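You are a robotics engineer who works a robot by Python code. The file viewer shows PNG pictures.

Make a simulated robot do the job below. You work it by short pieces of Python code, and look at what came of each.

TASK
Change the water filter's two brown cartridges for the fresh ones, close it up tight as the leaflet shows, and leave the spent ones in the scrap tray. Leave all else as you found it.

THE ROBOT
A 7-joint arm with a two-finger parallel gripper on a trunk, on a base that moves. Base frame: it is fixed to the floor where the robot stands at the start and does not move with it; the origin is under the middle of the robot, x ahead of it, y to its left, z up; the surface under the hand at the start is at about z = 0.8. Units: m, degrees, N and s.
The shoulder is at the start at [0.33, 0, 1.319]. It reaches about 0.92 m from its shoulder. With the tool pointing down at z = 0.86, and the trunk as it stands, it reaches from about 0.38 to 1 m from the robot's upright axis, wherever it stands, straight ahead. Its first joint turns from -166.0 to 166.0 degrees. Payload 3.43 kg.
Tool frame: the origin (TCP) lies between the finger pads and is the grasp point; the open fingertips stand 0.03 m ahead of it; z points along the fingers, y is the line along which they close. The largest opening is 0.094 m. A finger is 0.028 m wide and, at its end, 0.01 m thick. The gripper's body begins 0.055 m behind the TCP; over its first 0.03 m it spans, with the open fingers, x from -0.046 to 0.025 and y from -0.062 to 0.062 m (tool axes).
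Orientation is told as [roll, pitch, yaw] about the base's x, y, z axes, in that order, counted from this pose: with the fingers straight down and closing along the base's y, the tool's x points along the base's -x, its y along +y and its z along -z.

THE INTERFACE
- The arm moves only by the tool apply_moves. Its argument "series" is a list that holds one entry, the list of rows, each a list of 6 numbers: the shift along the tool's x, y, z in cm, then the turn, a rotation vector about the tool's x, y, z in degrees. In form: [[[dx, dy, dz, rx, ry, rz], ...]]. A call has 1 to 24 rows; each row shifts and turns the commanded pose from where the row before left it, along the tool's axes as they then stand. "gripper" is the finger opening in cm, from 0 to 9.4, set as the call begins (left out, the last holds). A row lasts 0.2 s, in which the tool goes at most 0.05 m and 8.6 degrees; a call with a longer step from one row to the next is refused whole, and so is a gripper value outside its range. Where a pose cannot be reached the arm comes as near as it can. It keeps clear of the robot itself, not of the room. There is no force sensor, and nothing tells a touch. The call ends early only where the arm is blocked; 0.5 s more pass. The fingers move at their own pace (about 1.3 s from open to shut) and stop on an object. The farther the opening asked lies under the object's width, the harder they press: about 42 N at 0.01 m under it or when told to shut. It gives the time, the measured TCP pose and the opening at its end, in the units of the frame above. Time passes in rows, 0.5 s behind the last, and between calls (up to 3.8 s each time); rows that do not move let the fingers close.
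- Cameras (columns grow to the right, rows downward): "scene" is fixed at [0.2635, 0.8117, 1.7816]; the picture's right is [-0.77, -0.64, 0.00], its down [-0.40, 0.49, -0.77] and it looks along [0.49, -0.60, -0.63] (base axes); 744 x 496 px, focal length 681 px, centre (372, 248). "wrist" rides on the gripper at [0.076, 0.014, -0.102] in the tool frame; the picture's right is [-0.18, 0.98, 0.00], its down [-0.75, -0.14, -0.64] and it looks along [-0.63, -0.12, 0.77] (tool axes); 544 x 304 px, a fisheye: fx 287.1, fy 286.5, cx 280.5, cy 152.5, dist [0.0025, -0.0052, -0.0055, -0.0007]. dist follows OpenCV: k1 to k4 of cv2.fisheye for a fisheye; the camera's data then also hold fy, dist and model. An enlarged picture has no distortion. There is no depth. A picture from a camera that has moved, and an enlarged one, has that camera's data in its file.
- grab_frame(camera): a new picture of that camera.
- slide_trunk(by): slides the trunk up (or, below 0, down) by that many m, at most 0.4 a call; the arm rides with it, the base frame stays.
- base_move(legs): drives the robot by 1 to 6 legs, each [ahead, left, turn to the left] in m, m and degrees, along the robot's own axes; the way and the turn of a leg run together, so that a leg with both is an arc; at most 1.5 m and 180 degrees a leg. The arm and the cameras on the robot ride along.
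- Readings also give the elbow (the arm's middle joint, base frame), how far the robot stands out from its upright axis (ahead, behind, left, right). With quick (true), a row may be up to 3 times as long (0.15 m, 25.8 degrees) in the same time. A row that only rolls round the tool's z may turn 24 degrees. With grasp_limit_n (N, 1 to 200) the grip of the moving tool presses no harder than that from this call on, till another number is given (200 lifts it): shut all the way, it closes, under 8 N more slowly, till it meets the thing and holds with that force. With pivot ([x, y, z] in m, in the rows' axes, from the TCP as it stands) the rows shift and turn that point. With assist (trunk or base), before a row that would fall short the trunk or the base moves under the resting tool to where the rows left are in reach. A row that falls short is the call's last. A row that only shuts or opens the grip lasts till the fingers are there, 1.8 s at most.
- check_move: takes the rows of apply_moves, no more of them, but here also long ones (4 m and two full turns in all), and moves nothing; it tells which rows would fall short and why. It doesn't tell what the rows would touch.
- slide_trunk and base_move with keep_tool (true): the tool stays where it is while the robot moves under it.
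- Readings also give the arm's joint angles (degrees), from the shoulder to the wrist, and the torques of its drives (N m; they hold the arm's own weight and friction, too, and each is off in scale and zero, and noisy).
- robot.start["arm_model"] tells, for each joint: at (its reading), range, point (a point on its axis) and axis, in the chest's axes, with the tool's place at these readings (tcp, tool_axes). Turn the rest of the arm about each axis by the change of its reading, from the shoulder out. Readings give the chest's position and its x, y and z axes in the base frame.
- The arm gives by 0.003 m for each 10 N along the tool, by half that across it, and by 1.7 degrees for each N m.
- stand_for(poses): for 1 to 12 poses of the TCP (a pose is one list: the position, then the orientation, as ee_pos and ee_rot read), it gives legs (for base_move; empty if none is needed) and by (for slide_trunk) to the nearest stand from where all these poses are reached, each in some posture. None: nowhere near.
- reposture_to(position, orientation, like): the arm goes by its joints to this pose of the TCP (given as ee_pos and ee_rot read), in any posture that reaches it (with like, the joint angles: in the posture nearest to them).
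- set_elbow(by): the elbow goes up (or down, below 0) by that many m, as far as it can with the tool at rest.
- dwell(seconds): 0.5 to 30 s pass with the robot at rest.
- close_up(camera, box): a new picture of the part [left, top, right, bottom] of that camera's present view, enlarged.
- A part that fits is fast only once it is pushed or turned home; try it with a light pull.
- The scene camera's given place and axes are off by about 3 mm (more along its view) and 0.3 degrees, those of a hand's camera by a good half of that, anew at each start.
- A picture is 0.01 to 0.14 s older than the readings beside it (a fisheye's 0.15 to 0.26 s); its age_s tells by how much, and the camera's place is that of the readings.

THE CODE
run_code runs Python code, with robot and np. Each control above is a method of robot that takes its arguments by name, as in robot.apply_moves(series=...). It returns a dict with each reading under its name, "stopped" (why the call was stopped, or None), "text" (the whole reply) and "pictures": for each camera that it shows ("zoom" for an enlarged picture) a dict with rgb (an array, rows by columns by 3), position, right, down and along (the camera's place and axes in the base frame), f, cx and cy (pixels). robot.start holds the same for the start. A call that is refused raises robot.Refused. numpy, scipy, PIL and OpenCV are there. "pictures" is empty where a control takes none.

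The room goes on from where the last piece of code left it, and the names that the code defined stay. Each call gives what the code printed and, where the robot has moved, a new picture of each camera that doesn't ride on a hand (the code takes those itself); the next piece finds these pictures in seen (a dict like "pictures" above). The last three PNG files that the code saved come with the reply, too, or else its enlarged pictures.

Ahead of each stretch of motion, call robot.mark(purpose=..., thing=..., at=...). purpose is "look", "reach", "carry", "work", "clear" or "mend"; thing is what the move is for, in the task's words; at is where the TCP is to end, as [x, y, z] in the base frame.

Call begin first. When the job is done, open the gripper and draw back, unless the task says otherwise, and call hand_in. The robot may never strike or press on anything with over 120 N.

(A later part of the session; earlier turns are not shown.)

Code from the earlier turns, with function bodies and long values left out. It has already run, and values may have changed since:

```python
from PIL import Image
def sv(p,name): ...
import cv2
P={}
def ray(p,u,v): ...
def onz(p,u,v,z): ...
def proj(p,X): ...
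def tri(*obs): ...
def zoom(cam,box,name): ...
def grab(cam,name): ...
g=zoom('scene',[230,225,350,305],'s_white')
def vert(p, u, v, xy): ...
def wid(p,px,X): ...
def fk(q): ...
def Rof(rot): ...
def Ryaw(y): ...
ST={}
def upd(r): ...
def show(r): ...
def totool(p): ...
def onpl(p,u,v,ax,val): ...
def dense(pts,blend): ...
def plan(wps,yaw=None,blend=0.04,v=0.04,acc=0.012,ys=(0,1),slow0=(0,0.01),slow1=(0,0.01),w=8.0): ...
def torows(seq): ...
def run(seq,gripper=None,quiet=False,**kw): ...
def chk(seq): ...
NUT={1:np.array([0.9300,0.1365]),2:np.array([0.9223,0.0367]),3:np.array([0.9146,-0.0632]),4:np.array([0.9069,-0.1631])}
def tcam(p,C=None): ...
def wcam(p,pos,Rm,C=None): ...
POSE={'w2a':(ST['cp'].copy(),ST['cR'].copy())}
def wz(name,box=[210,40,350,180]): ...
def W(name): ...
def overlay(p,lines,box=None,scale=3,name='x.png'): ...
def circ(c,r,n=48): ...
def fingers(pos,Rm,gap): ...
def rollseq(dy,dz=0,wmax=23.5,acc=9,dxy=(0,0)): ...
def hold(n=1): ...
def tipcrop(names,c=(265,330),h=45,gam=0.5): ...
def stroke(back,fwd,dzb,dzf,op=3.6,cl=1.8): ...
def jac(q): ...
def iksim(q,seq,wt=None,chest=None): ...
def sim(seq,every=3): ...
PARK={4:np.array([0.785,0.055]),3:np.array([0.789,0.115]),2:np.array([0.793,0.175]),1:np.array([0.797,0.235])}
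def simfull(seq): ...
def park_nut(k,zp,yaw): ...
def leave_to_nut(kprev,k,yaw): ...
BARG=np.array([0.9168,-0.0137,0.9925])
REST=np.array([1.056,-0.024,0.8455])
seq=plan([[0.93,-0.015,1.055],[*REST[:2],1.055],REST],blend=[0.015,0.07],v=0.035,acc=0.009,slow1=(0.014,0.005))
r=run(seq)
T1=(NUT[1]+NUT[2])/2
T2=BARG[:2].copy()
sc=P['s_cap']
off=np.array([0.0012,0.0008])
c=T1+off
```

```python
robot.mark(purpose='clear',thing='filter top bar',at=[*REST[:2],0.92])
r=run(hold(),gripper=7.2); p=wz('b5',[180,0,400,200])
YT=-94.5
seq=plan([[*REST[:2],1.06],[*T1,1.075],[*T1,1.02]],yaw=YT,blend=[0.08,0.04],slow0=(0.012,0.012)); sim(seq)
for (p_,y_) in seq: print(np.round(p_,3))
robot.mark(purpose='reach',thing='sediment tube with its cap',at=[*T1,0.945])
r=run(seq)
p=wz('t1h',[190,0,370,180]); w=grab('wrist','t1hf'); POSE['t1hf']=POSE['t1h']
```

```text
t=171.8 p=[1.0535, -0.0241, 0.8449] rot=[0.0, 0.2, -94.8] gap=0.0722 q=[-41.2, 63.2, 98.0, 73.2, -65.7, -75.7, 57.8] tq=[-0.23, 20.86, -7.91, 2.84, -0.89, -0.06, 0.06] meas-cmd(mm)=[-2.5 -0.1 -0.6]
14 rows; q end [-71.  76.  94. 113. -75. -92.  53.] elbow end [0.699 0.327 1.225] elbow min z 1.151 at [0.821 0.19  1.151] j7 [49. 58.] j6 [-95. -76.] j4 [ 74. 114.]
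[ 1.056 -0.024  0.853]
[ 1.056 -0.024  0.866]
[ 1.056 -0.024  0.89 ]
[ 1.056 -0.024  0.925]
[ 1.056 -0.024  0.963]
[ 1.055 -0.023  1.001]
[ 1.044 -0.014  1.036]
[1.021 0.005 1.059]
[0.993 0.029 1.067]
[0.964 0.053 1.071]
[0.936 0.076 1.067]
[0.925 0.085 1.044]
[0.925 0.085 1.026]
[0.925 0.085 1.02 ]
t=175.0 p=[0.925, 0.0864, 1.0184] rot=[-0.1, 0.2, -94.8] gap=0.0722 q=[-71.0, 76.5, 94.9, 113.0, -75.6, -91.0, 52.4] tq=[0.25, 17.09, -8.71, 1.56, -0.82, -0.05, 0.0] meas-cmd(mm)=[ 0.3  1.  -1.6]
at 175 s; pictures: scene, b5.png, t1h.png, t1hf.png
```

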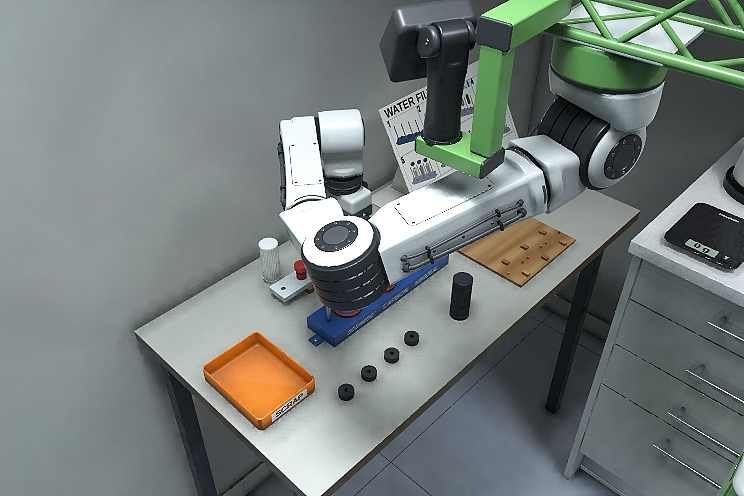

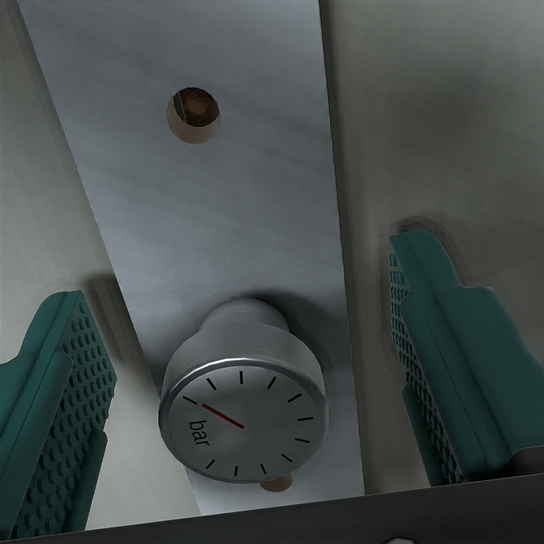

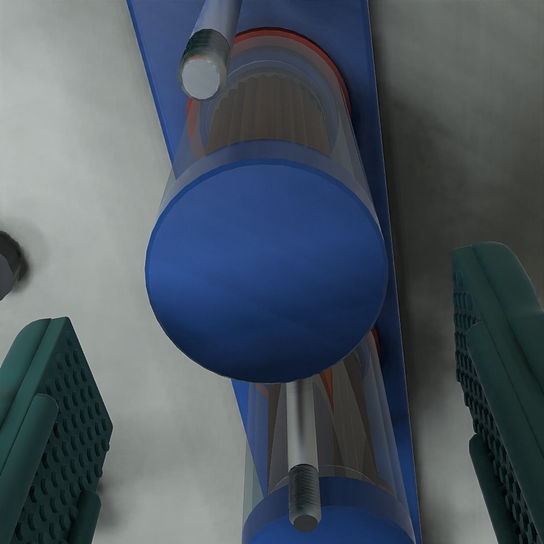

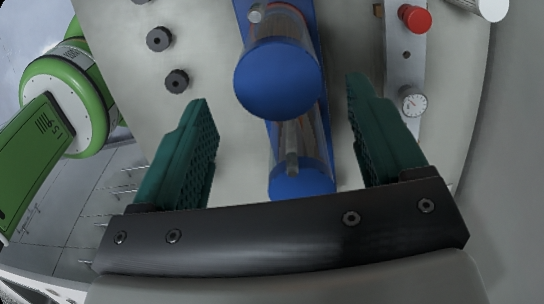

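```python
def cfit(p,uvs,z,ax=2):
    X=np.array([onpl(p,u,v,ax,z) for u,v in uvs])[:,:2]
    s=np.linalg.lstsq(np.c_[2*X,np.ones(len(X))],(X**2).sum(1),rcond=None)[0]; rr=np.sqrt(s[2]+s[:2]@s[:2])
    return s[:2],round(rr,5),round(float(np.std(np.linalg.norm(X-s[:2],axis=1))),5)
def edges(p,c,rr,z,angs,win=0.002,ch=None):
    """strongest radial edge near a model circle (camera frame p; plane z)"""
    im=cv2.GaussianBlur(p['rgb'].astype(np.float32),(0,0),0.8); out=[]
    for a_ in np.radians(angs):
        rs=np.linspace(rr-win,rr+win,61); X=np.c_[c[0]+rs*np.cos(a_),c[1]+rs*np.sin(a_),np.full(61,z)]
        uv=proj(p,X).astype(np.float32)
        if uv.min()<1 or uv[:,0].max()>im.shape[1]-2 or uv[:,1].max()>im.shape[0]-2: continue
        val=cv2.remap(im,uv[None,:,0],uv[None,:,1],cv2.INTER_LINEAR)[0]
        g_=np.linalg.norm(np.gradient(val,axis=0),axis=1); k=g_[2:-2].argmax()+2; out.append(uv[k])
    return np.array(out)
def rfit(p,c,rr,z,angs,win=0.002):
    for w_ in (win,win/2):
        uv=edges(p,c,rr,z,angs,w_)
        for it in range(3):
            c,rr,sd=cfit(p,uv,z); X=np.array([onpl(p,u,v,2,z) for u,v in uv])[:,:2]; e=np.abs(np.linalg.norm(X-c,axis=1)-rr); uv=uv[e<max(2*sd,0.0001)]
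    return c,rr,sd,len(uv)
t=tcam(P['t1h'])
for z in (0.059,0.061):
    print(z,cfit(t,[(146,270),(388,270),(268,158),(272,383),(180,348),(355,348)],z))
print('rods',onpl(t,201,77,2,0.0305),onpl(t,305,523,2,0.0305))
```

```text
0.059 (array([ 0.0002, -0.0004]), np.float64(0.02774), 4e-05)
0.061 (array([-0.0007, -0.0006]), np.float64(0.02808), 4e-05)
rods [ 0.0507 -0.0012  0.0305] [-0.0501 -0.0006  0.0305]
at 175 s; pictures: none, as the robot has not moved
```

```python
T1=np.array([0.9242,0.0854]); ZT=0.945
r=run(plan([[*T1,ZT]],v=0.028,slow1=(0.02,0.012)))
robot.mark(purpose='carry',thing='sediment tube with its cap',at=[0.803,-0.003,0.911])
r=run(hold(),gripper=4.9); p=wz('t1a',[190,20,370,200]); TUBE1=(ST['cp'].copy(),ST['p'].copy(),ST['rot'].copy())
r=run(plan([[*T1,ZT+0.02]],v=0.007))
p=wz('t1b',[190,20,370,200]); p=zoom('scene',[305,255,425,335],'s_t1b')
```

```text
t=176.7 p=[0.9239, 0.0861, 0.9449] rot=[0.0, 0.2, -94.8] gap=0.0722 q=[-71.5, 70.9, 102.1, 108.9, -67.9, -85.5, 54.6] tq=[-0.1, 15.87, -8.28, 2.77, -0.86, -0.03, 0.04] meas-cmd(mm)=[-0.3  0.7 -0.1]
t=177.6 p=[0.9241, 0.0861, 0.9454] rot=[-0.1, 0.2, -94.8] gap=0.0559 q=[-71.5, 71.0, 102.0, 108.9, -68.0, -85.5, 54.6] tq=[0.14, 16.45, -8.54, 2.41, -0.89, -0.08, 0.04] meas-cmd(mm)=[-0.1  0.7  0.4]
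t=179.0 p=[0.9236, 0.0863, 0.9656] rot=[-0.1, 0.2, -94.8] gap=0.0559 q=[-71.6, 72.4, 100.1, 110.4, -69.9, -87.1, 54.0] tq=[0.17, 16.66, -8.43, 2.7, -0.95, -0.02, 0.09] meas-cmd(mm)=[-0.6  0.9  0.6]
at 179 s; pictures: scene, t1a.png, t1b.png, s_t1b.png
```

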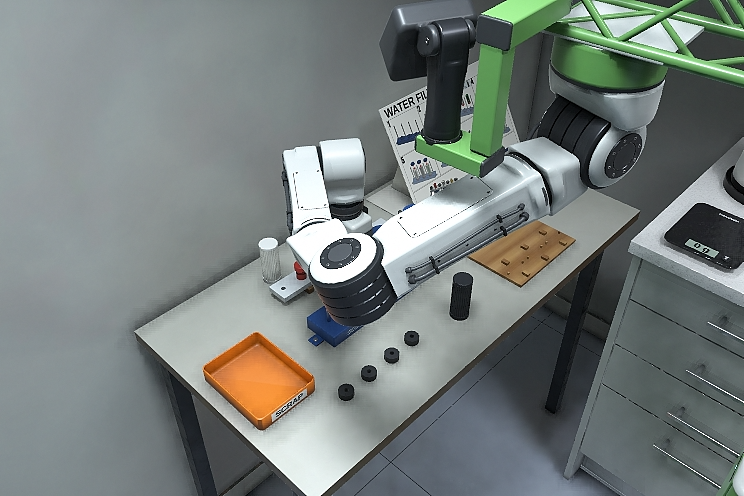

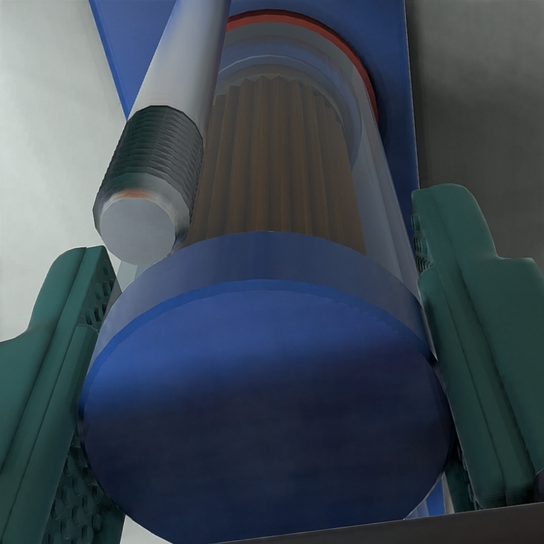

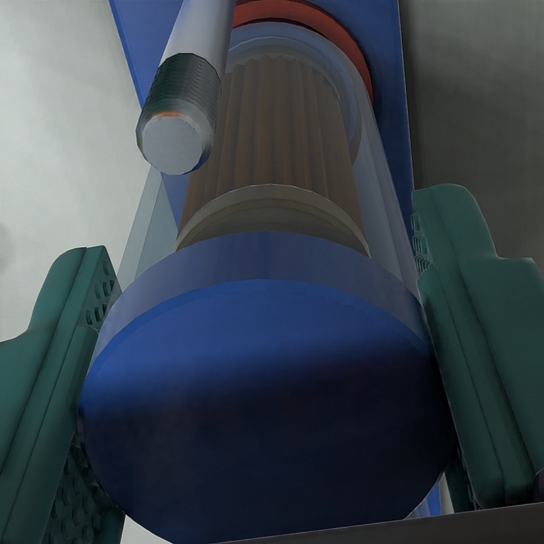

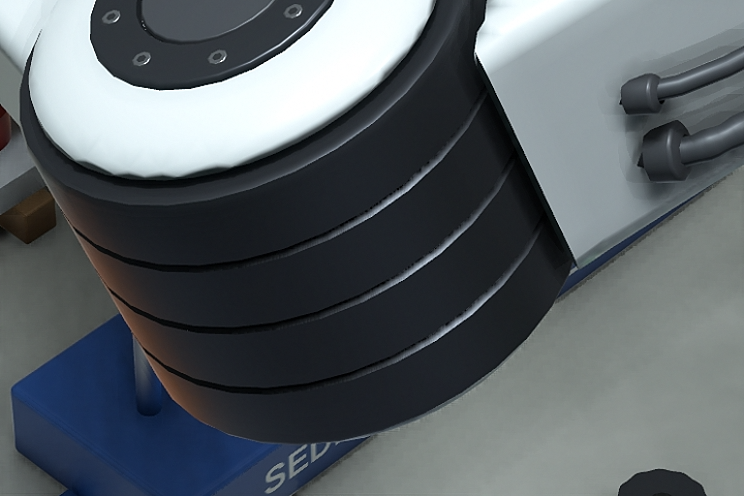

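```python
TP=np.array([0.803,-0.003,0.9095])
seq=plan([[*T1,1.09],[0.85,0.06,1.09],[*TP[:2],1.04],TP],blend=[0.02,0.04,0.05],v=0.032,acc=0.01,slow0=(0.09,0.02),slow1=(0.014,0.005)); sim(seq)
for (p_,y_) in seq: print(np.round(p_,3))
r=run(seq)
p=wz('t1c',[190,20,370,200]); w=grab('wrist','t1cf'); POSE['t1cf']=POSE['t1c']
```

```text
20 rows; q end [-71.  67. 116. 129. -56. -86.  31.] elbow end [0.689 0.306 1.156] elbow min z 1.156 at [0.689 0.306 1.156] j7 [26. 53.] j6 [-97. -86.] j4 [111. 137.]
[0.924 0.085 0.971]
[0.924 0.085 0.987]
[0.924 0.085 1.006]
[0.924 0.085 1.025]
[0.924 0.085 1.044]
[0.924 0.085 1.064]
[0.916 0.082 1.088]
[0.887 0.073 1.09 ]
[0.86  0.06  1.086]
[0.838 0.042 1.076]
[0.822 0.022 1.059]
[0.81  0.006 1.036]
[ 0.804 -0.002  1.008]
[ 0.803 -0.003  0.977]
[ 0.803 -0.003  0.95 ]
[ 0.803 -0.003  0.932]
[ 0.803 -0.003  0.923]
[ 0.803 -0.003  0.918]
[ 0.803 -0.003  0.913]
[ 0.803 -0.003  0.91 ]
t=183.2 p=[0.8015, -0.0009, 0.9089] rot=[-0.1, 0.2, -94.8] gap=0.0559 q=[-71.4, 66.6, 116.0, 128.5, -55.7, -86.2, 31.1] tq=[-0.3, 13.11, -6.73, 4.36, -1.07, 0.0, 0.08] meas-cmd(mm)=[-1.5  2.1 -0.6]
at 183 s; pictures: scene, t1c.png, t1cf.png
```

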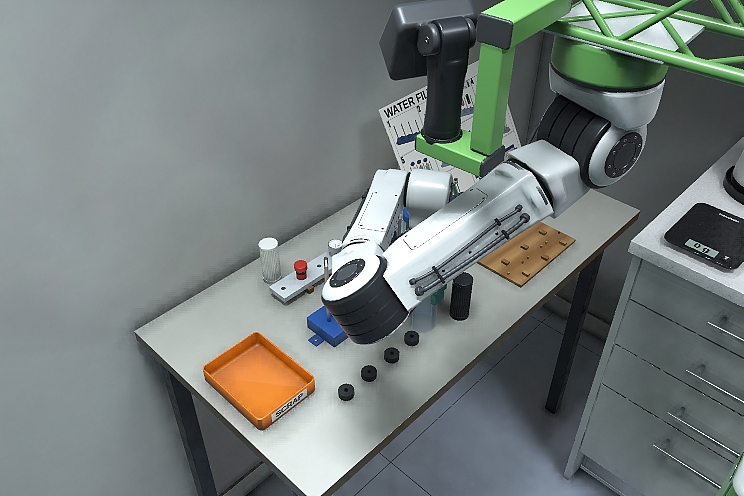

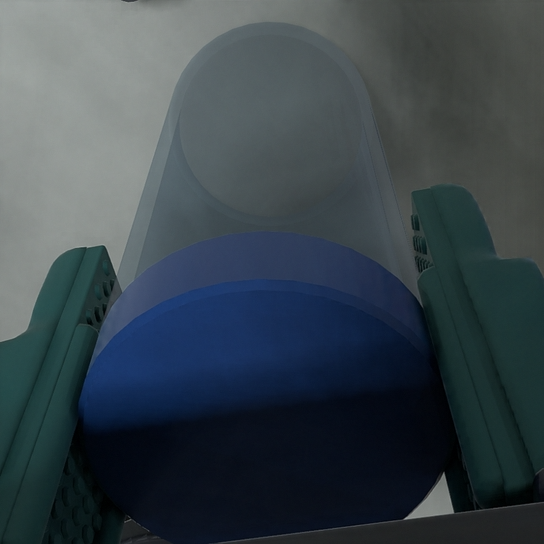

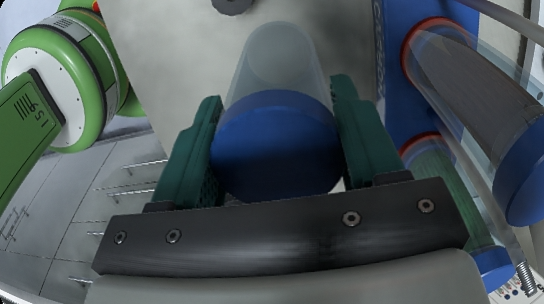

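```python
t=tcam(P['t1c'])
for z in (0.108,0.110,0.112,0.114):
    print(z,rfit(t,(0,0),0.028,z,np.arange(-80,81,8),0.0015))
p=zoom('scene',[380,295,470,355],'s_t1c')
overlay(p,[(circ([TP[0]+0.001,TP[1]+0.001,0.798],0.028),(255,255,0)),(circ([PARK[4][0]+0.001,PARK[4][1]+0.001,0.816],0.015),(255,255,0))],box=[150,100,560,460],scale=2)
```

```text
0.108 (array([0.001 , 0.0004]), np.float64(0.02763), 7e-05, 16)
0.11 (array([0.0001, 0.0002]), np.float64(0.02804), 6e-05, 17)
0.112 (array([-0.0006,  0.    ]), np.float64(0.02827), 7e-05, 17)
0.114 (array([-0.0012, -0.0001]), np.float64(0.02845), 6e-05, 16)
at 183 s; pictures: s_t1c.png, x.png
```

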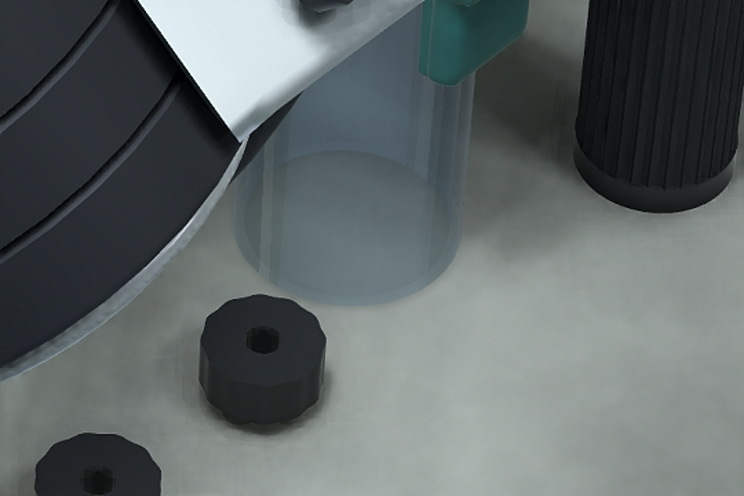

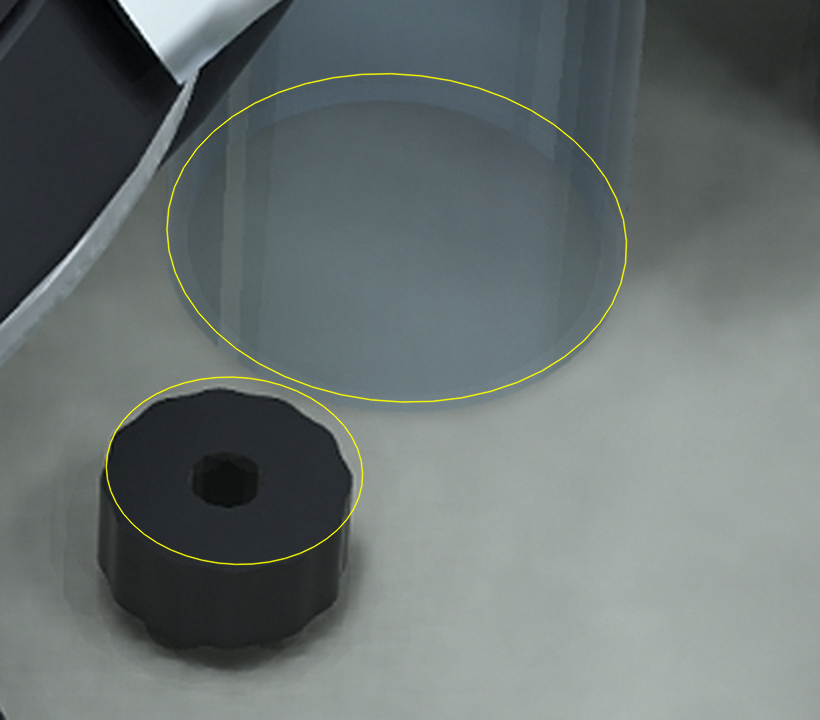

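```python
r=run([(ST['cp']-[0,0,0.0025],ST['cyaw'])]); TUBEPARK=(ST['cp'].copy(),ST['p'].copy())
```

```text
t=183.6 p=[0.8015, -0.0012, 0.909] rot=[-0.1, 0.3, -94.8] gap=0.0559 q=[-71.3, 66.5, 116.0, 128.5, -55.6, -86.4, 31.0] tq=[0.76, 11.07, -4.94, 3.6, -0.79, 0.45, -0.02] meas-cmd(mm)=[-1.5  1.8  2. ]
at 184 s; pictures: scene
```

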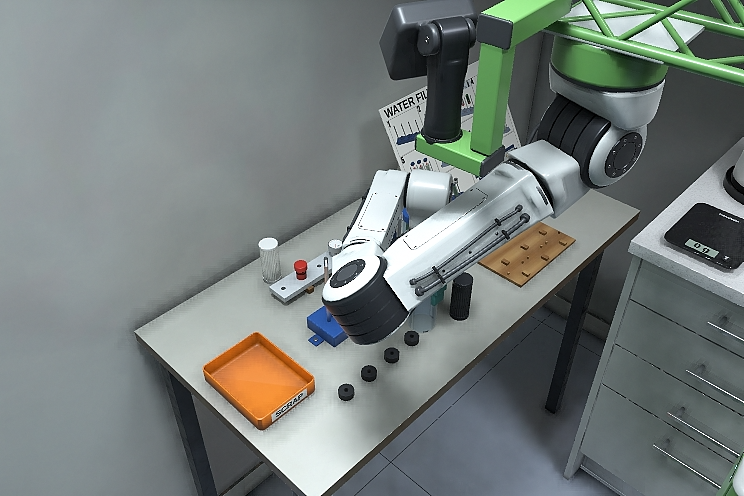

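```python
robot.mark(purpose='clear',thing='sediment tube with its cap',at=[*TP[:2],0.98])
r=run(hold(),gripper=7.0); p=wz('t1d',[190,20,370,200])
seq=plan([[*TP[:2],1.06],[*T1,1.07],[*T1,1.015]],yaw=YT,blend=[0.07,0.04],slow0=(0.012,0.012)); sim(seq)
for (p_,y_) in seq: print(np.round(p_,3))
robot.mark(purpose='reach',thing='spent sediment cartridge',at=[*T1,0.945])
r=run(seq)
p=wz('c1h',[190,0,370,180]); w=grab('wrist','c1hf'); POSE['c1hf']=POSE['c1h']
```

```text
t=184.4 p=[0.8014, -0.0001, 0.9073] rot=[0.2, -0.1, -94.8] gap=0.0696 q=[-71.6, 66.4, 116.4, 128.4, -55.3, -85.8, 31.3] tq=[-0.12, 12.91, -6.61, 4.59, -0.84, 0.02, 0.04] meas-cmd(mm)=[-1.6  2.9  0.3]
12 rows; q end [-71.  76.  95. 113. -75. -91.  52.] elbow end [0.7   0.328 1.226] elbow min z 1.159 at [0.689 0.306 1.159] j7 [26. 52.] j6 [-96. -87.] j4 [113. 136.]
[ 0.803 -0.003  0.914]
[ 0.803 -0.003  0.928]
[ 0.803 -0.003  0.951]
[ 0.803 -0.003  0.985]
[ 0.807 -0.     1.022]
[0.825 0.013 1.052]
[0.854 0.034 1.064]
[0.884 0.056 1.067]
[0.913 0.077 1.062]
[0.924 0.085 1.038]
[0.924 0.085 1.021]
[0.924 0.085 1.015]
t=187.3 p=[0.9219, 0.0874, 1.0149] rot=[0.2, -0.1, -94.8] gap=0.0696 q=[-71.6, 76.1, 95.5, 113.3, -75.0, -90.3, 52.6] tq=[0.09, 16.81, -8.44, 1.8, -0.81, 0.04, -0.03] meas-cmd(mm)=[-2.3  2.  -0.1]
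at 187 s; pictures: scene, t1d.png, c1h.png, c1hf.png
```

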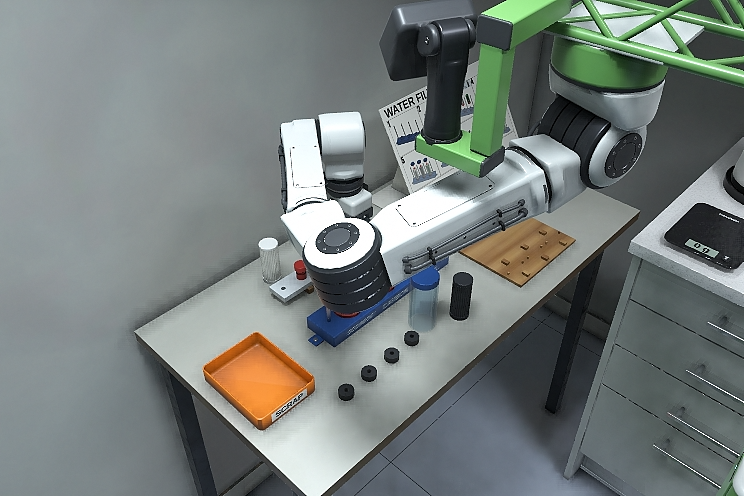

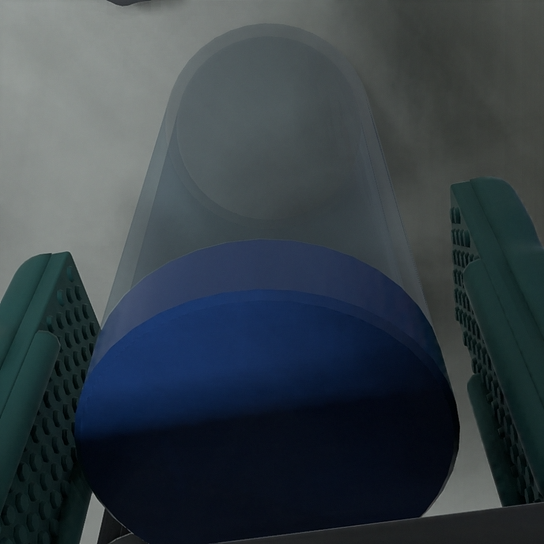

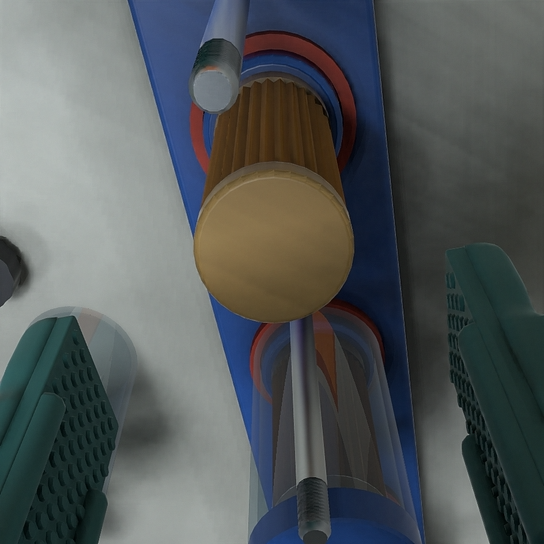

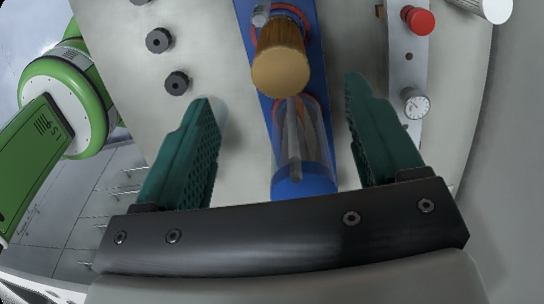

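```python
t=tcam(P['c1h'])
r1,r2=onpl(t,211,90,2,0.027),onpl(t,315,540,2,0.027); print('rods',r1,r2,(r1+r2)/2)
for z in (0.074,0.076,0.078):
    print(z,rfit(t,(0,0.001),0.02,z,np.arange(80,281,8),0.0015))
print('ring',rfit(t,(0,0.001),0.030,0.182,np.r_[np.arange(-70,-30,5),np.arange(0,110,5)],0.002))
```

```text
rods [0.0493 0.0004 0.027 ] [-0.0528  0.0013  0.027 ] [-0.0017  0.0008  0.027 ]
0.074 (array([0.0007, 0.0012]), np.float64(0.01966), 0.00011, 23)
0.076 (array([-0.0002,  0.001 ]), np.float64(0.01987), 9e-05, 24)
0.078 (array([-0.0011,  0.0009]), np.float64(0.02012), 7e-05, 21)
ring (array([-0.0004,  0.0007]), np.float64(0.02953), 0.00038, 28)
at 187 s; pictures: none, as the robot has not moved
```

```python
ST['cp']=ST['cp']+np.array([-0.001,0.0008,0])
r=run(plan([[*T1,ZT]],v=0.028,slow1=(0.02,0.012)))
robot.mark(purpose='carry',thing='spent sediment cartridge',at=[0.975,0.331,0.908])
r=run(hold(),gripper=3.3); p=wz('c1a',[190,20,370,200]); CART1=(ST['cp'].copy(),ST['p'].copy(),ST['rot'].copy())
r=run(plan([[*T1,ZT+0.03]],v=0.008))
p=wz('c1b',[190,0,370,180])
```

```text
t=188.9 p=[0.9255, 0.0866, 0.9446] rot=[0.2, -0.1, -94.8] gap=0.0696 q=[-71.8, 70.4, 101.8, 108.9, -67.6, -85.6, 55.0] tq=[0.05, 16.42, -8.28, 2.19, -0.85, 0.05, 0.11] meas-cmd(mm)=[ 1.3  1.2 -0.4]
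t=189.8 p=[0.9251, 0.0861, 0.9447] rot=[0.2, -0.1, -94.8] gap=0.0375 q=[-71.8, 70.4, 101.8, 109.0, -67.6, -85.6, 54.9] tq=[-0.19, 17.05, -8.85, 2.77, -0.92, -0.05, 0.05] meas-cmd(mm)=[ 0.9  0.7 -0.3]
t=191.2 p=[0.9239, 0.0856, 0.9745] rot=[0.2, -0.1, -94.8] gap=0.0375 q=[-71.6, 72.5, 98.9, 111.0, -70.4, -88.1, 53.8] tq=[0.48, 17.28, -9.0, 2.57, -1.1, -0.13, 0.08] meas-cmd(mm)=[-0.3  0.2 -0.5]
at 191 s; pictures: scene, c1a.png, c1b.png
```

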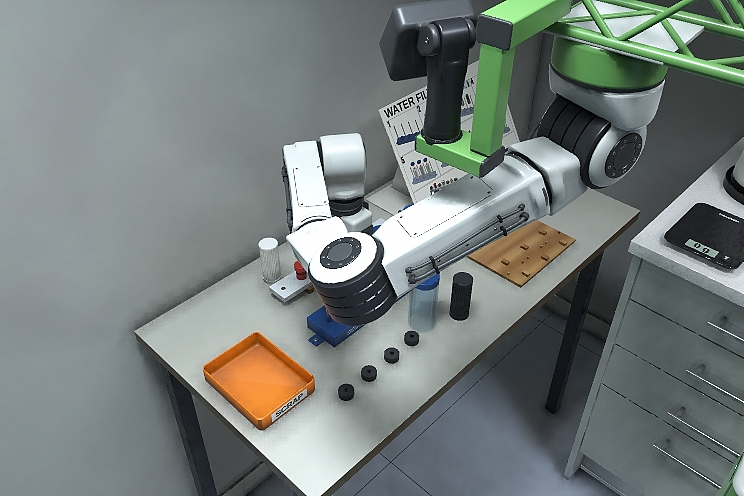

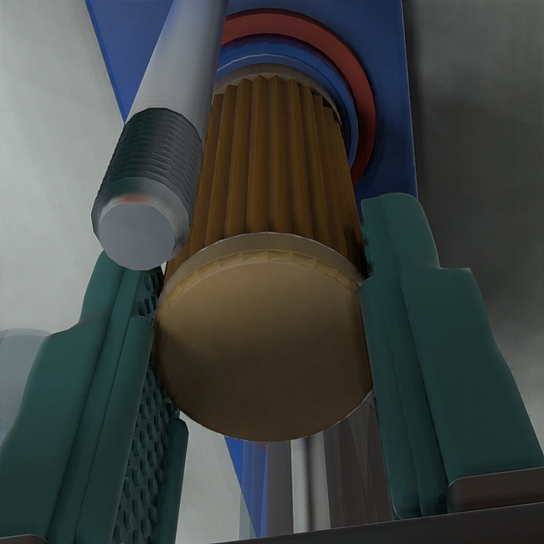

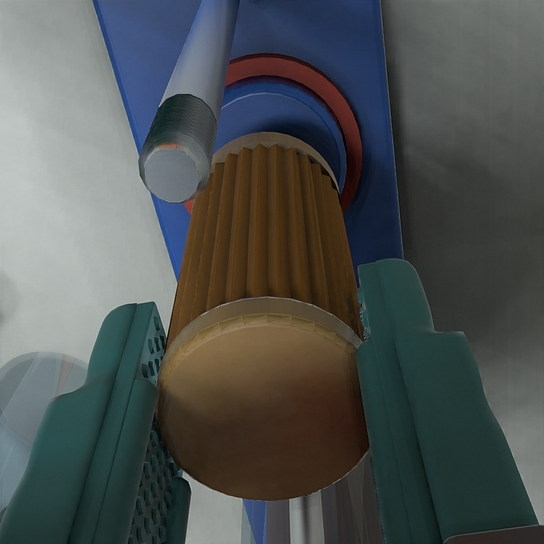

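```python
t=tcam(P['c1b'])
for z in (0.005,0.007,0.009): print('top',z,rfit(t,(0,0),0.02,z,np.arange(110,251,7),0.0015))
for z in (0.103,0.105,0.107): print('bot',z,rfit(t,(0,0),0.02,z,np.arange(-20,75,6),0.0012))
TR1=np.array([0.975,0.331,0.906])
seq=plan([[*T1,1.13],[*TR1[:2],1.10],TR1],blend=[0.03,0.11],v=0.04,acc=0.011,slow1=(0.014,0.005)); o=sim(seq)
for (p_,y_),x in zip(seq,o): print(np.round(p_,3),np.round(x[1],3))
```

```text
top 0.005 (array([ 0.001 , -0.0002]), np.float64(0.01935), 5e-05, 16)
top 0.007 (array([-0.0006, -0.0005]), np.float64(0.01958), 8e-05, 17)
top 0.009 (array([-0.0018, -0.0007]), np.float64(0.02012), 4e-05, 18)
bot 0.103 (array([ 0.0004, -0.0006]), np.float64(0.0202), 5e-05, 14)
bot 0.105 (array([-0.0002, -0.0008]), np.float64(0.02026), 6e-05, 16)
bot 0.107 (array([-0.0011, -0.001 ]), np.float64(0.0206), 5e-05, 13)
20 rows; q end [-79.  69.  95.  71. -72. -79.  99.] elbow end [0.653 0.333 1.185] elbow min z 1.185 at [0.653 0.333 1.185] j7 [50. 99.] j6 [-98. -79.] j4 [ 71. 115.]
[0.924 0.085 0.982] [0.696 0.324 1.206]
[0.924 0.085 1.   ] [0.698 0.326 1.215]
[0.924 0.085 1.027] [0.701 0.329 1.23 ]
[0.924 0.085 1.064] [0.705 0.332 1.25 ]
[0.924 0.085 1.103] [0.71  0.334 1.272]
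[0.929 0.109 1.127] [0.698 0.341 1.286]
[0.937 0.147 1.122] [0.679 0.349 1.285]
[0.945 0.185 1.118] [0.664 0.354 1.284]
[0.953 0.223 1.113] [0.653 0.357 1.284]
[0.96  0.26  1.105] [0.647 0.359 1.282]
[0.967 0.293 1.087] [0.644 0.359 1.275]
[0.972 0.317 1.057] [0.644 0.357 1.261]
[0.975 0.329 1.021] [0.646 0.353 1.243]
[0.975 0.331 0.982] [0.647 0.347 1.224]
[0.975 0.331 0.951] [0.649 0.342 1.208]
[0.975 0.331 0.93 ] [0.65  0.338 1.197]
[0.975 0.331 0.92 ] [0.651 0.336 1.192]
[0.975 0.331 0.915] [0.652 0.335 1.19 ]
[0.975 0.331 0.91 ] [0.652 0.334 1.187]
[0.975 0.331 0.906] [0.653 0.333 1.185]
at 191 s; pictures: none, as the robot has not moved
```

```python
TR1[2]=0.905
seq=plan([[*T1,1.125],[*TR1[:2],1.10],TR1],blend=[0.03,0.11],v=0.04,acc=0.011,slow1=(0.014,0.005))
r=run(seq); w=grab('wrist','tr1f'); p=zoom('scene',[180,290,345,430],'s_tr1')
```

```text
t=195.4 p=[0.9741, 0.3312, 0.9052] rot=[0.2, -0.1, -94.8] gap=0.0374 q=[-78.9, 67.4, 92.2, 71.2, -69.2, -80.7, 100.5] tq=[0.22, 22.19, -8.26, 2.91, -0.92, 0.06, -0.01] meas-cmd(mm)=[-0.9  0.2  0.2]
at 195 s; pictures: scene, tr1f.png, s_tr1.png
```

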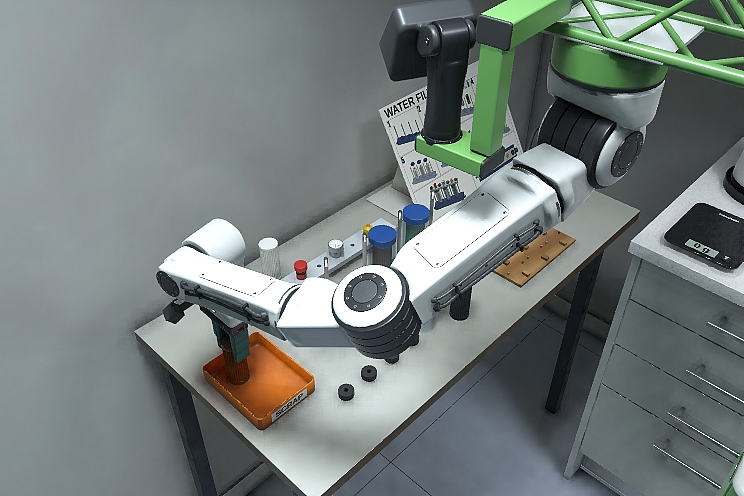

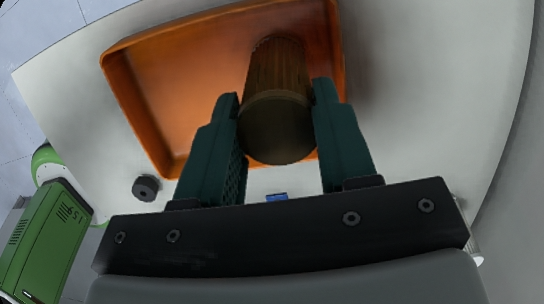

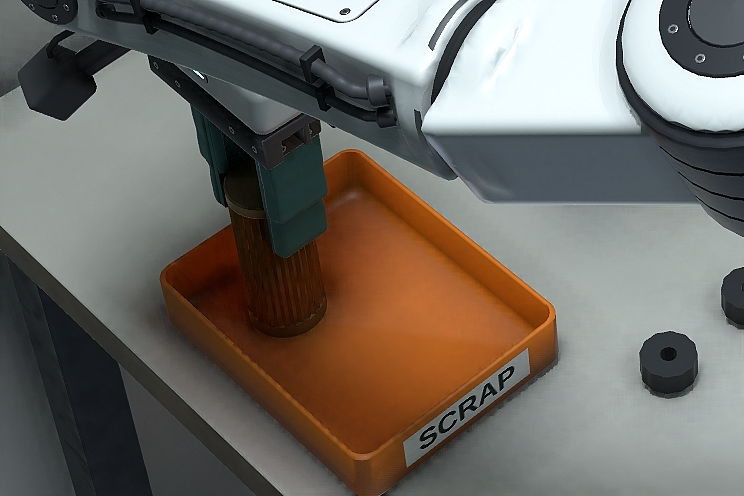

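```python
print('white',tri((W('w14f'),60,88),(g,237,116)), onz(W('w14f'),60,88,0.897), onz(g,237,116,0.897))
p=zoom('scene',[170,400,330,496],'s_wall')
```

```text
white (array([1.1308, 0.0982, 0.8924]), [0.0012, 0.0012]) [1.1262 0.0932 0.897 ] [1.1279 0.1015 0.897 ]
at 195 s; pictures: s_wall.png
```

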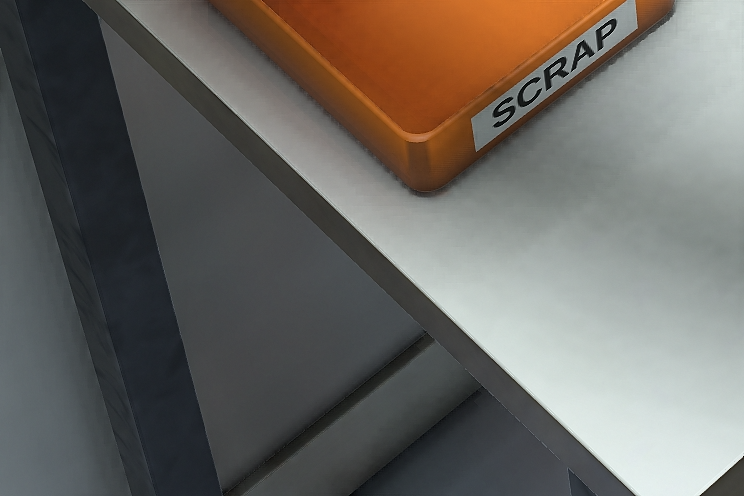

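```python
print(onz(p,480,388,0),onz(p,352,496,0))
WH=np.array([1.129,0.098])
seq=plan([[*TR1[:2],1.02],[*WH,1.03],[*WH,0.965]],yaw=YT,blend=[0.07,0.05],slow0=(0.012,0.012)); o=sim(seq)
for (p_,y_),x in zip(seq,o): print(np.round(p_,3),np.round(x[1],3),np.round(x[0]))
o=sim(seq+[(np.r_[WH,0.904],YT)])
```

```text
[1.2109 0.1205 0.    ] [1.2175 0.223  0.    ]
14 rows; q end [-45.  72.  86.  62. -72. -85.  77.] elbow end [0.826 0.224 1.208] elbow min z 1.179 at [0.65  0.331 1.179] j7 [ 76. 100.] j6 [-91. -82.] j4 [62. 80.]
[0.975 0.331 0.913] [0.65  0.331 1.179] [-79.  68.  92.  72. -69. -82. 100.]
[0.975 0.331 0.927] [0.649 0.334 1.186] [-79.  69.  92.  73. -70. -83.  99.]
[0.975 0.331 0.952] [0.647 0.34  1.198] [-80.  71.  90.  75. -72. -85.  98.]
[0.979 0.325 0.988] [0.65  0.345 1.215] [-80.  73.  89.  78. -74. -88.  96.]
[0.994 0.302 1.015] [0.666 0.343 1.228] [-77.  75.  87.  80. -75. -90.  92.]
[1.015 0.27  1.023] [0.691 0.334 1.231] [-73.  76.  86.  80. -75. -91.  88.]
[1.037 0.237 1.024] [0.717 0.322 1.232] [-68.  76.  86.  79. -75. -91.  85.]
[1.059 0.205 1.025] [0.744 0.306 1.232] [-63.  76.  85.  77. -75. -91.  81.]
[1.08  0.172 1.027] [0.771 0.288 1.234] [-58.  76.  85.  75. -75. -91.  79.]
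[1.102 0.139 1.028] [0.797 0.266 1.236] [-53.  76.  84.  71. -75. -91.  77.]
[1.122 0.109 1.017] [0.82  0.242 1.232] [-48.  76.  84.  67. -75. -90.  76.]
[1.129 0.098 0.99 ] [0.826 0.229 1.22 ] [-45.  74.  85.  64. -73. -88.  76.]
[1.129 0.098 0.972] [0.826 0.226 1.211] [-45.  72.  85.  63. -72. -86.  77.]
[1.129 0.098 0.965] [0.826 0.224 1.208] [-45.  72.  86.  62. -72. -85.  77.]
15 rows; q end [-43.  67.  87.  56. -70. -80.  80.] elbow end [0.825 0.208 1.179] elbow min z 1.179 at [0.65  0.331 1.179] j7 [ 76. 100.] j6 [-91. -80.] j4 [56. 80.]
at 195 s; pictures: none, as the robot has not moved
```

```python
robot.mark(purpose='clear',thing='spent sediment cartridge',at=[*TR1[:2],0.97])
r=run(hold(),gripper=5.8)
robot.mark(purpose='reach',thing='fresh white sediment cartridge',at=[*WH,0.904])
r=run(seq); print(r['elbow'])
p=wz('wh',[190,0,370,180]); w=grab('wrist','whf'); POSE['whf']=POSE['wh']
```

```text
t=196.4 p=[0.9737, 0.3308, 0.9055] rot=[0.2, -0.1, -94.8] gap=0.0575 q=[-79.0, 67.4, 92.3, 71.4, -69.2, -80.8, 100.4] tq=[0.08, 21.86, -8.32, 2.7, -0.96, -0.01, 0.07] meas-cmd(mm)=[-1.3 -0.2  0.5]
t=199.6 p=[1.13, 0.0967, 0.9653] rot=[0.0, 0.0, -94.8] gap=0.0575 q=[-44.7, 72.3, 86.1, 62.2, -72.6, -85.2, 77.2] tq=[-0.71, 24.08, -8.52, 2.23, -0.91, 0.03, 0.08] meas-cmd(mm)=[ 1.  -1.3  0.3]
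[0.829, 0.2229, 1.2093]
at 200 s; pictures: scene, wh.png, whf.png
```

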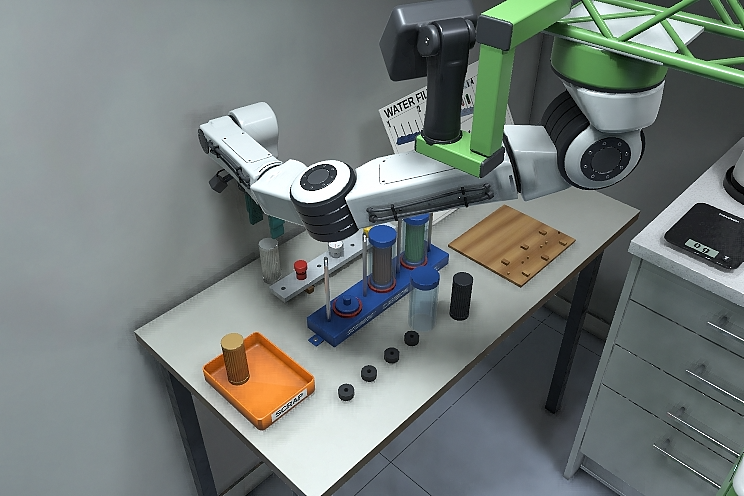

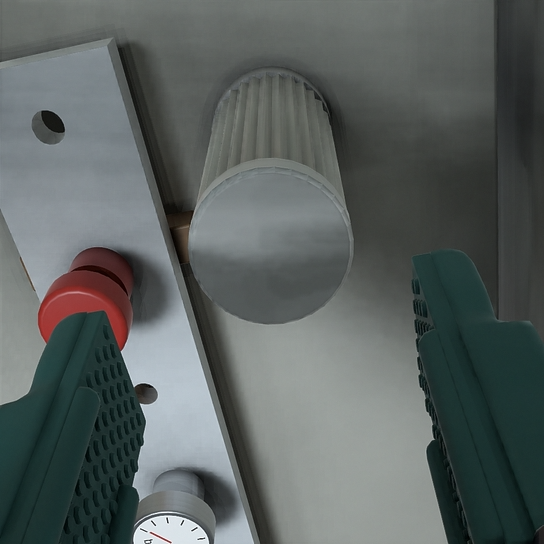

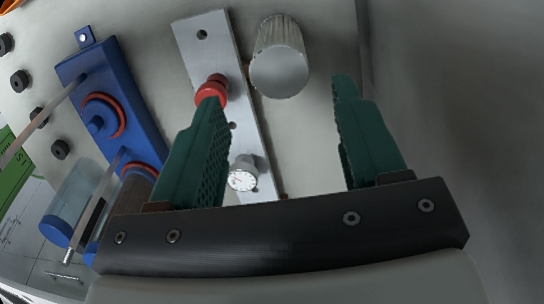

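```python
t=tcam(P['wh'])
for z in (0.066,0.068,0.070): print('top',z,rfit(t,(0.001,0.0005),0.02,z,np.arange(90,271,7),0.0015))
for z in (0.164,0.166,0.168): print('bot',z,rfit(t,(0.001,0.0005),0.02,z,np.arange(-60,75,6),0.002))
p=zoom('scene',[315,280,385,327],'s_seat1'); p=wz('whs',[60,80,140,160])
```

```text
top 0.066 (array([ 0.001 , -0.0007]), np.float64(0.02019), 0.00036, 25)
top 0.068 (array([ 0.0018, -0.0001]), np.float64(0.02014), 0.00037, 23)
top 0.07 (array([0.0024, 0.0005]), np.float64(0.01935), 0.00017, 22)
bot 0.164 (array([0.0028, 0.0007]), np.float64(0.01925), 0.0002, 19)
bot 0.166 (array([0.0024, 0.0006]), np.float64(0.01932), 0.00017, 19)
bot 0.168 (array([0.0011, 0.0007]), np.float64(0.02017), 0.00013, 20)
at 200 s; pictures: s_seat1.png, whs.png
```

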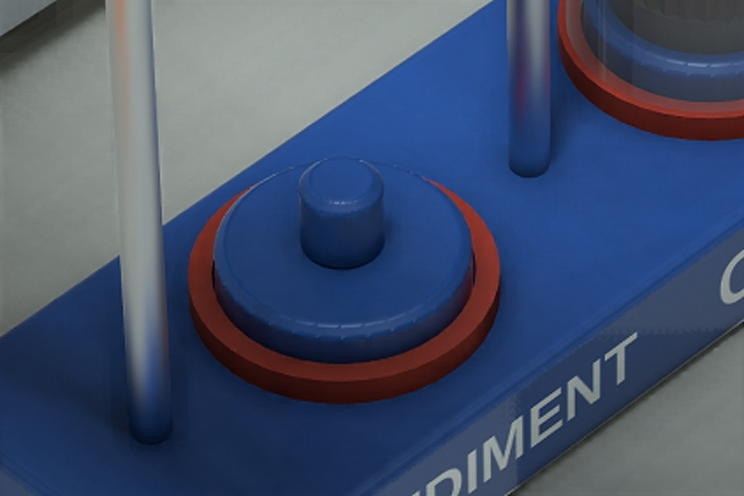

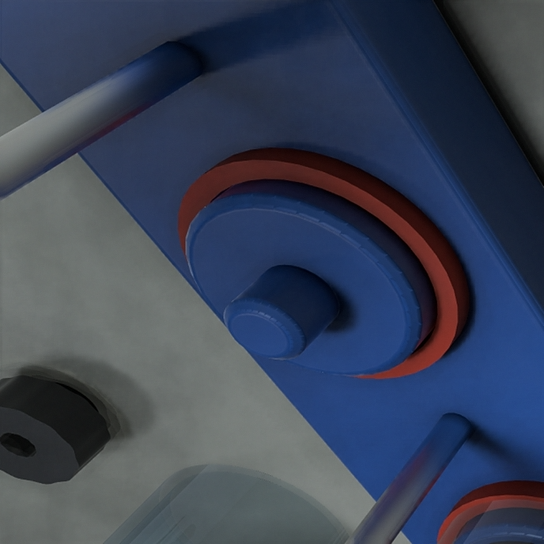

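```python
WH=WH+np.array([0.0009,0.0014])
r=run(plan([[*WH,0.935],[*WH,0.904]],blend=0.01,v=0.025,slow1=(0.02,0.012)))
r=run(hold(),gripper=3.1); p=wz('wg',[190,0,370,180])
t=tcam(P['wg'])
for z in (0.005,0.007,0.009): print('top',z,rfit(t,(0,0),0.02,z,np.arange(110,251,7),0.0015))
for z in (0.103,0.105,0.107): print('bot',z,rfit(t,(0,0),0.02,z,np.arange(-60,75,6),0.0012))
```

```text
t=201.0 p=[1.1301, 0.0978, 0.9034] rot=[0.1, -0.1, -94.8] gap=0.0575 q=[-42.9, 67.3, 86.7, 56.2, -69.2, -80.2, 80.4] tq=[-0.39, 24.09, -7.05, 2.51, -0.78, -0.14, 0.04] meas-cmd(mm)=[ 0.2 -1.6 -0.6]
t=203.1 p=[1.1307, 0.0999, 0.9044] rot=[0.0, -0.1, -94.8] gap=0.0386 q=[-42.8, 67.3, 86.6, 56.0, -69.3, -80.2, 80.5] tq=[0.44, 21.9, -6.74, 1.88, -0.7, 0.14, 0.12] meas-cmd(mm)=[0.8 0.5 0.4]
top 0.005 (array([-0.0017,  0.0001]), np.float64(0.01877), 0.00034, 19)
top 0.007 (array([-0.0032, -0.0004]), np.float64(0.01788), 0.00038, 18)
top 0.009 (array([ 0.001 , -0.0001]), np.float64(0.02012), 7e-05, 19)
bot 0.103 (array([ 0.001 , -0.0008]), np.float64(0.01937), 0.00021, 19)
bot 0.105 (array([ 0.0011, -0.0003]), np.float64(0.01929), 0.00016, 20)
bot 0.107 (array([-0.001 , -0.0003]), np.float64(0.02062), 7e-05, 21)
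at 203 s; pictures: scene, wg.png
```

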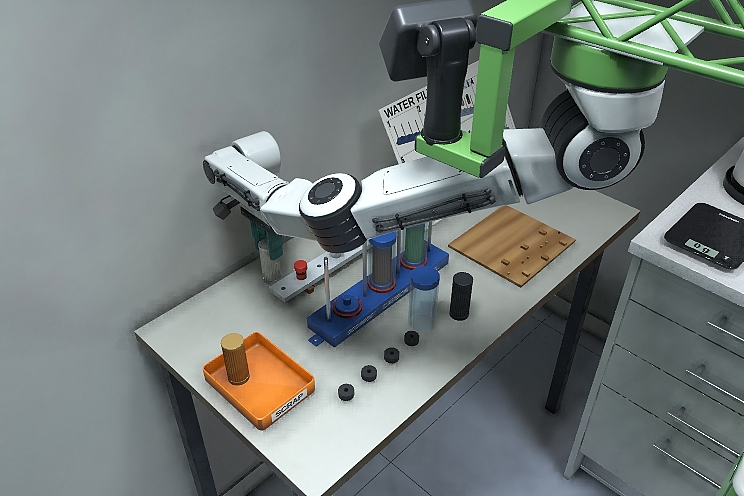

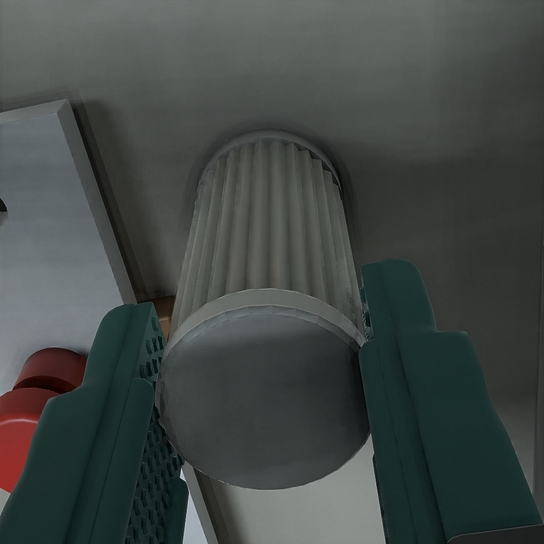

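```python
robot.mark(purpose='carry',thing='fresh white sediment cartridge',at=[*T1,0.946])
seq=plan([[*WH,1.03],[*T1,1.03],[*T1,0.975]],yaw=YT,blend=[0.05,0.04],v=0.035,acc=0.01,slow0=(0.01,0.01),slow1=(0.01,0.008)); o=sim(seq)
r=run(seq); p=wz('wi',[190,0,370,180])
def pair(n1,n2,box,scale=3,gam=0.7):
    ims=[np.array(Image.fromarray(P[n]['rgb']).crop(box).resize(((box[2]-box[0])*scale,(box[3]-box[1])*scale),Image.LANCZOS)) for n in (n1,n2)]
    Image.fromarray((255*(np.hstack(ims)/255.)**gam).astype(np.uint8)).save('x.png')
pair('c1b','wi',[160,30,390,260])
```

```text
15 rows; q end [-72.  68.  96. 111. -68. -93.  55.] elbow end [0.688 0.317 1.178] elbow min z 1.178 at [0.688 0.317 1.178] j7 [54. 80.] j6 [-96. -81.] j4 [ 57. 112.]
t=206.4 p=[0.9253, 0.0849, 0.9745] rot=[0.0, -0.1, -94.8] gap=0.0386 q=[-72.2, 68.6, 96.1, 110.9, -68.0, -92.2, 55.5] tq=[-0.44, 16.49, -8.82, 2.94, -0.9, 0.01, 0.09] meas-cmd(mm)=[ 1.1 -0.5 -0.5]
at 206 s; pictures: scene, wi.png, x.png
```

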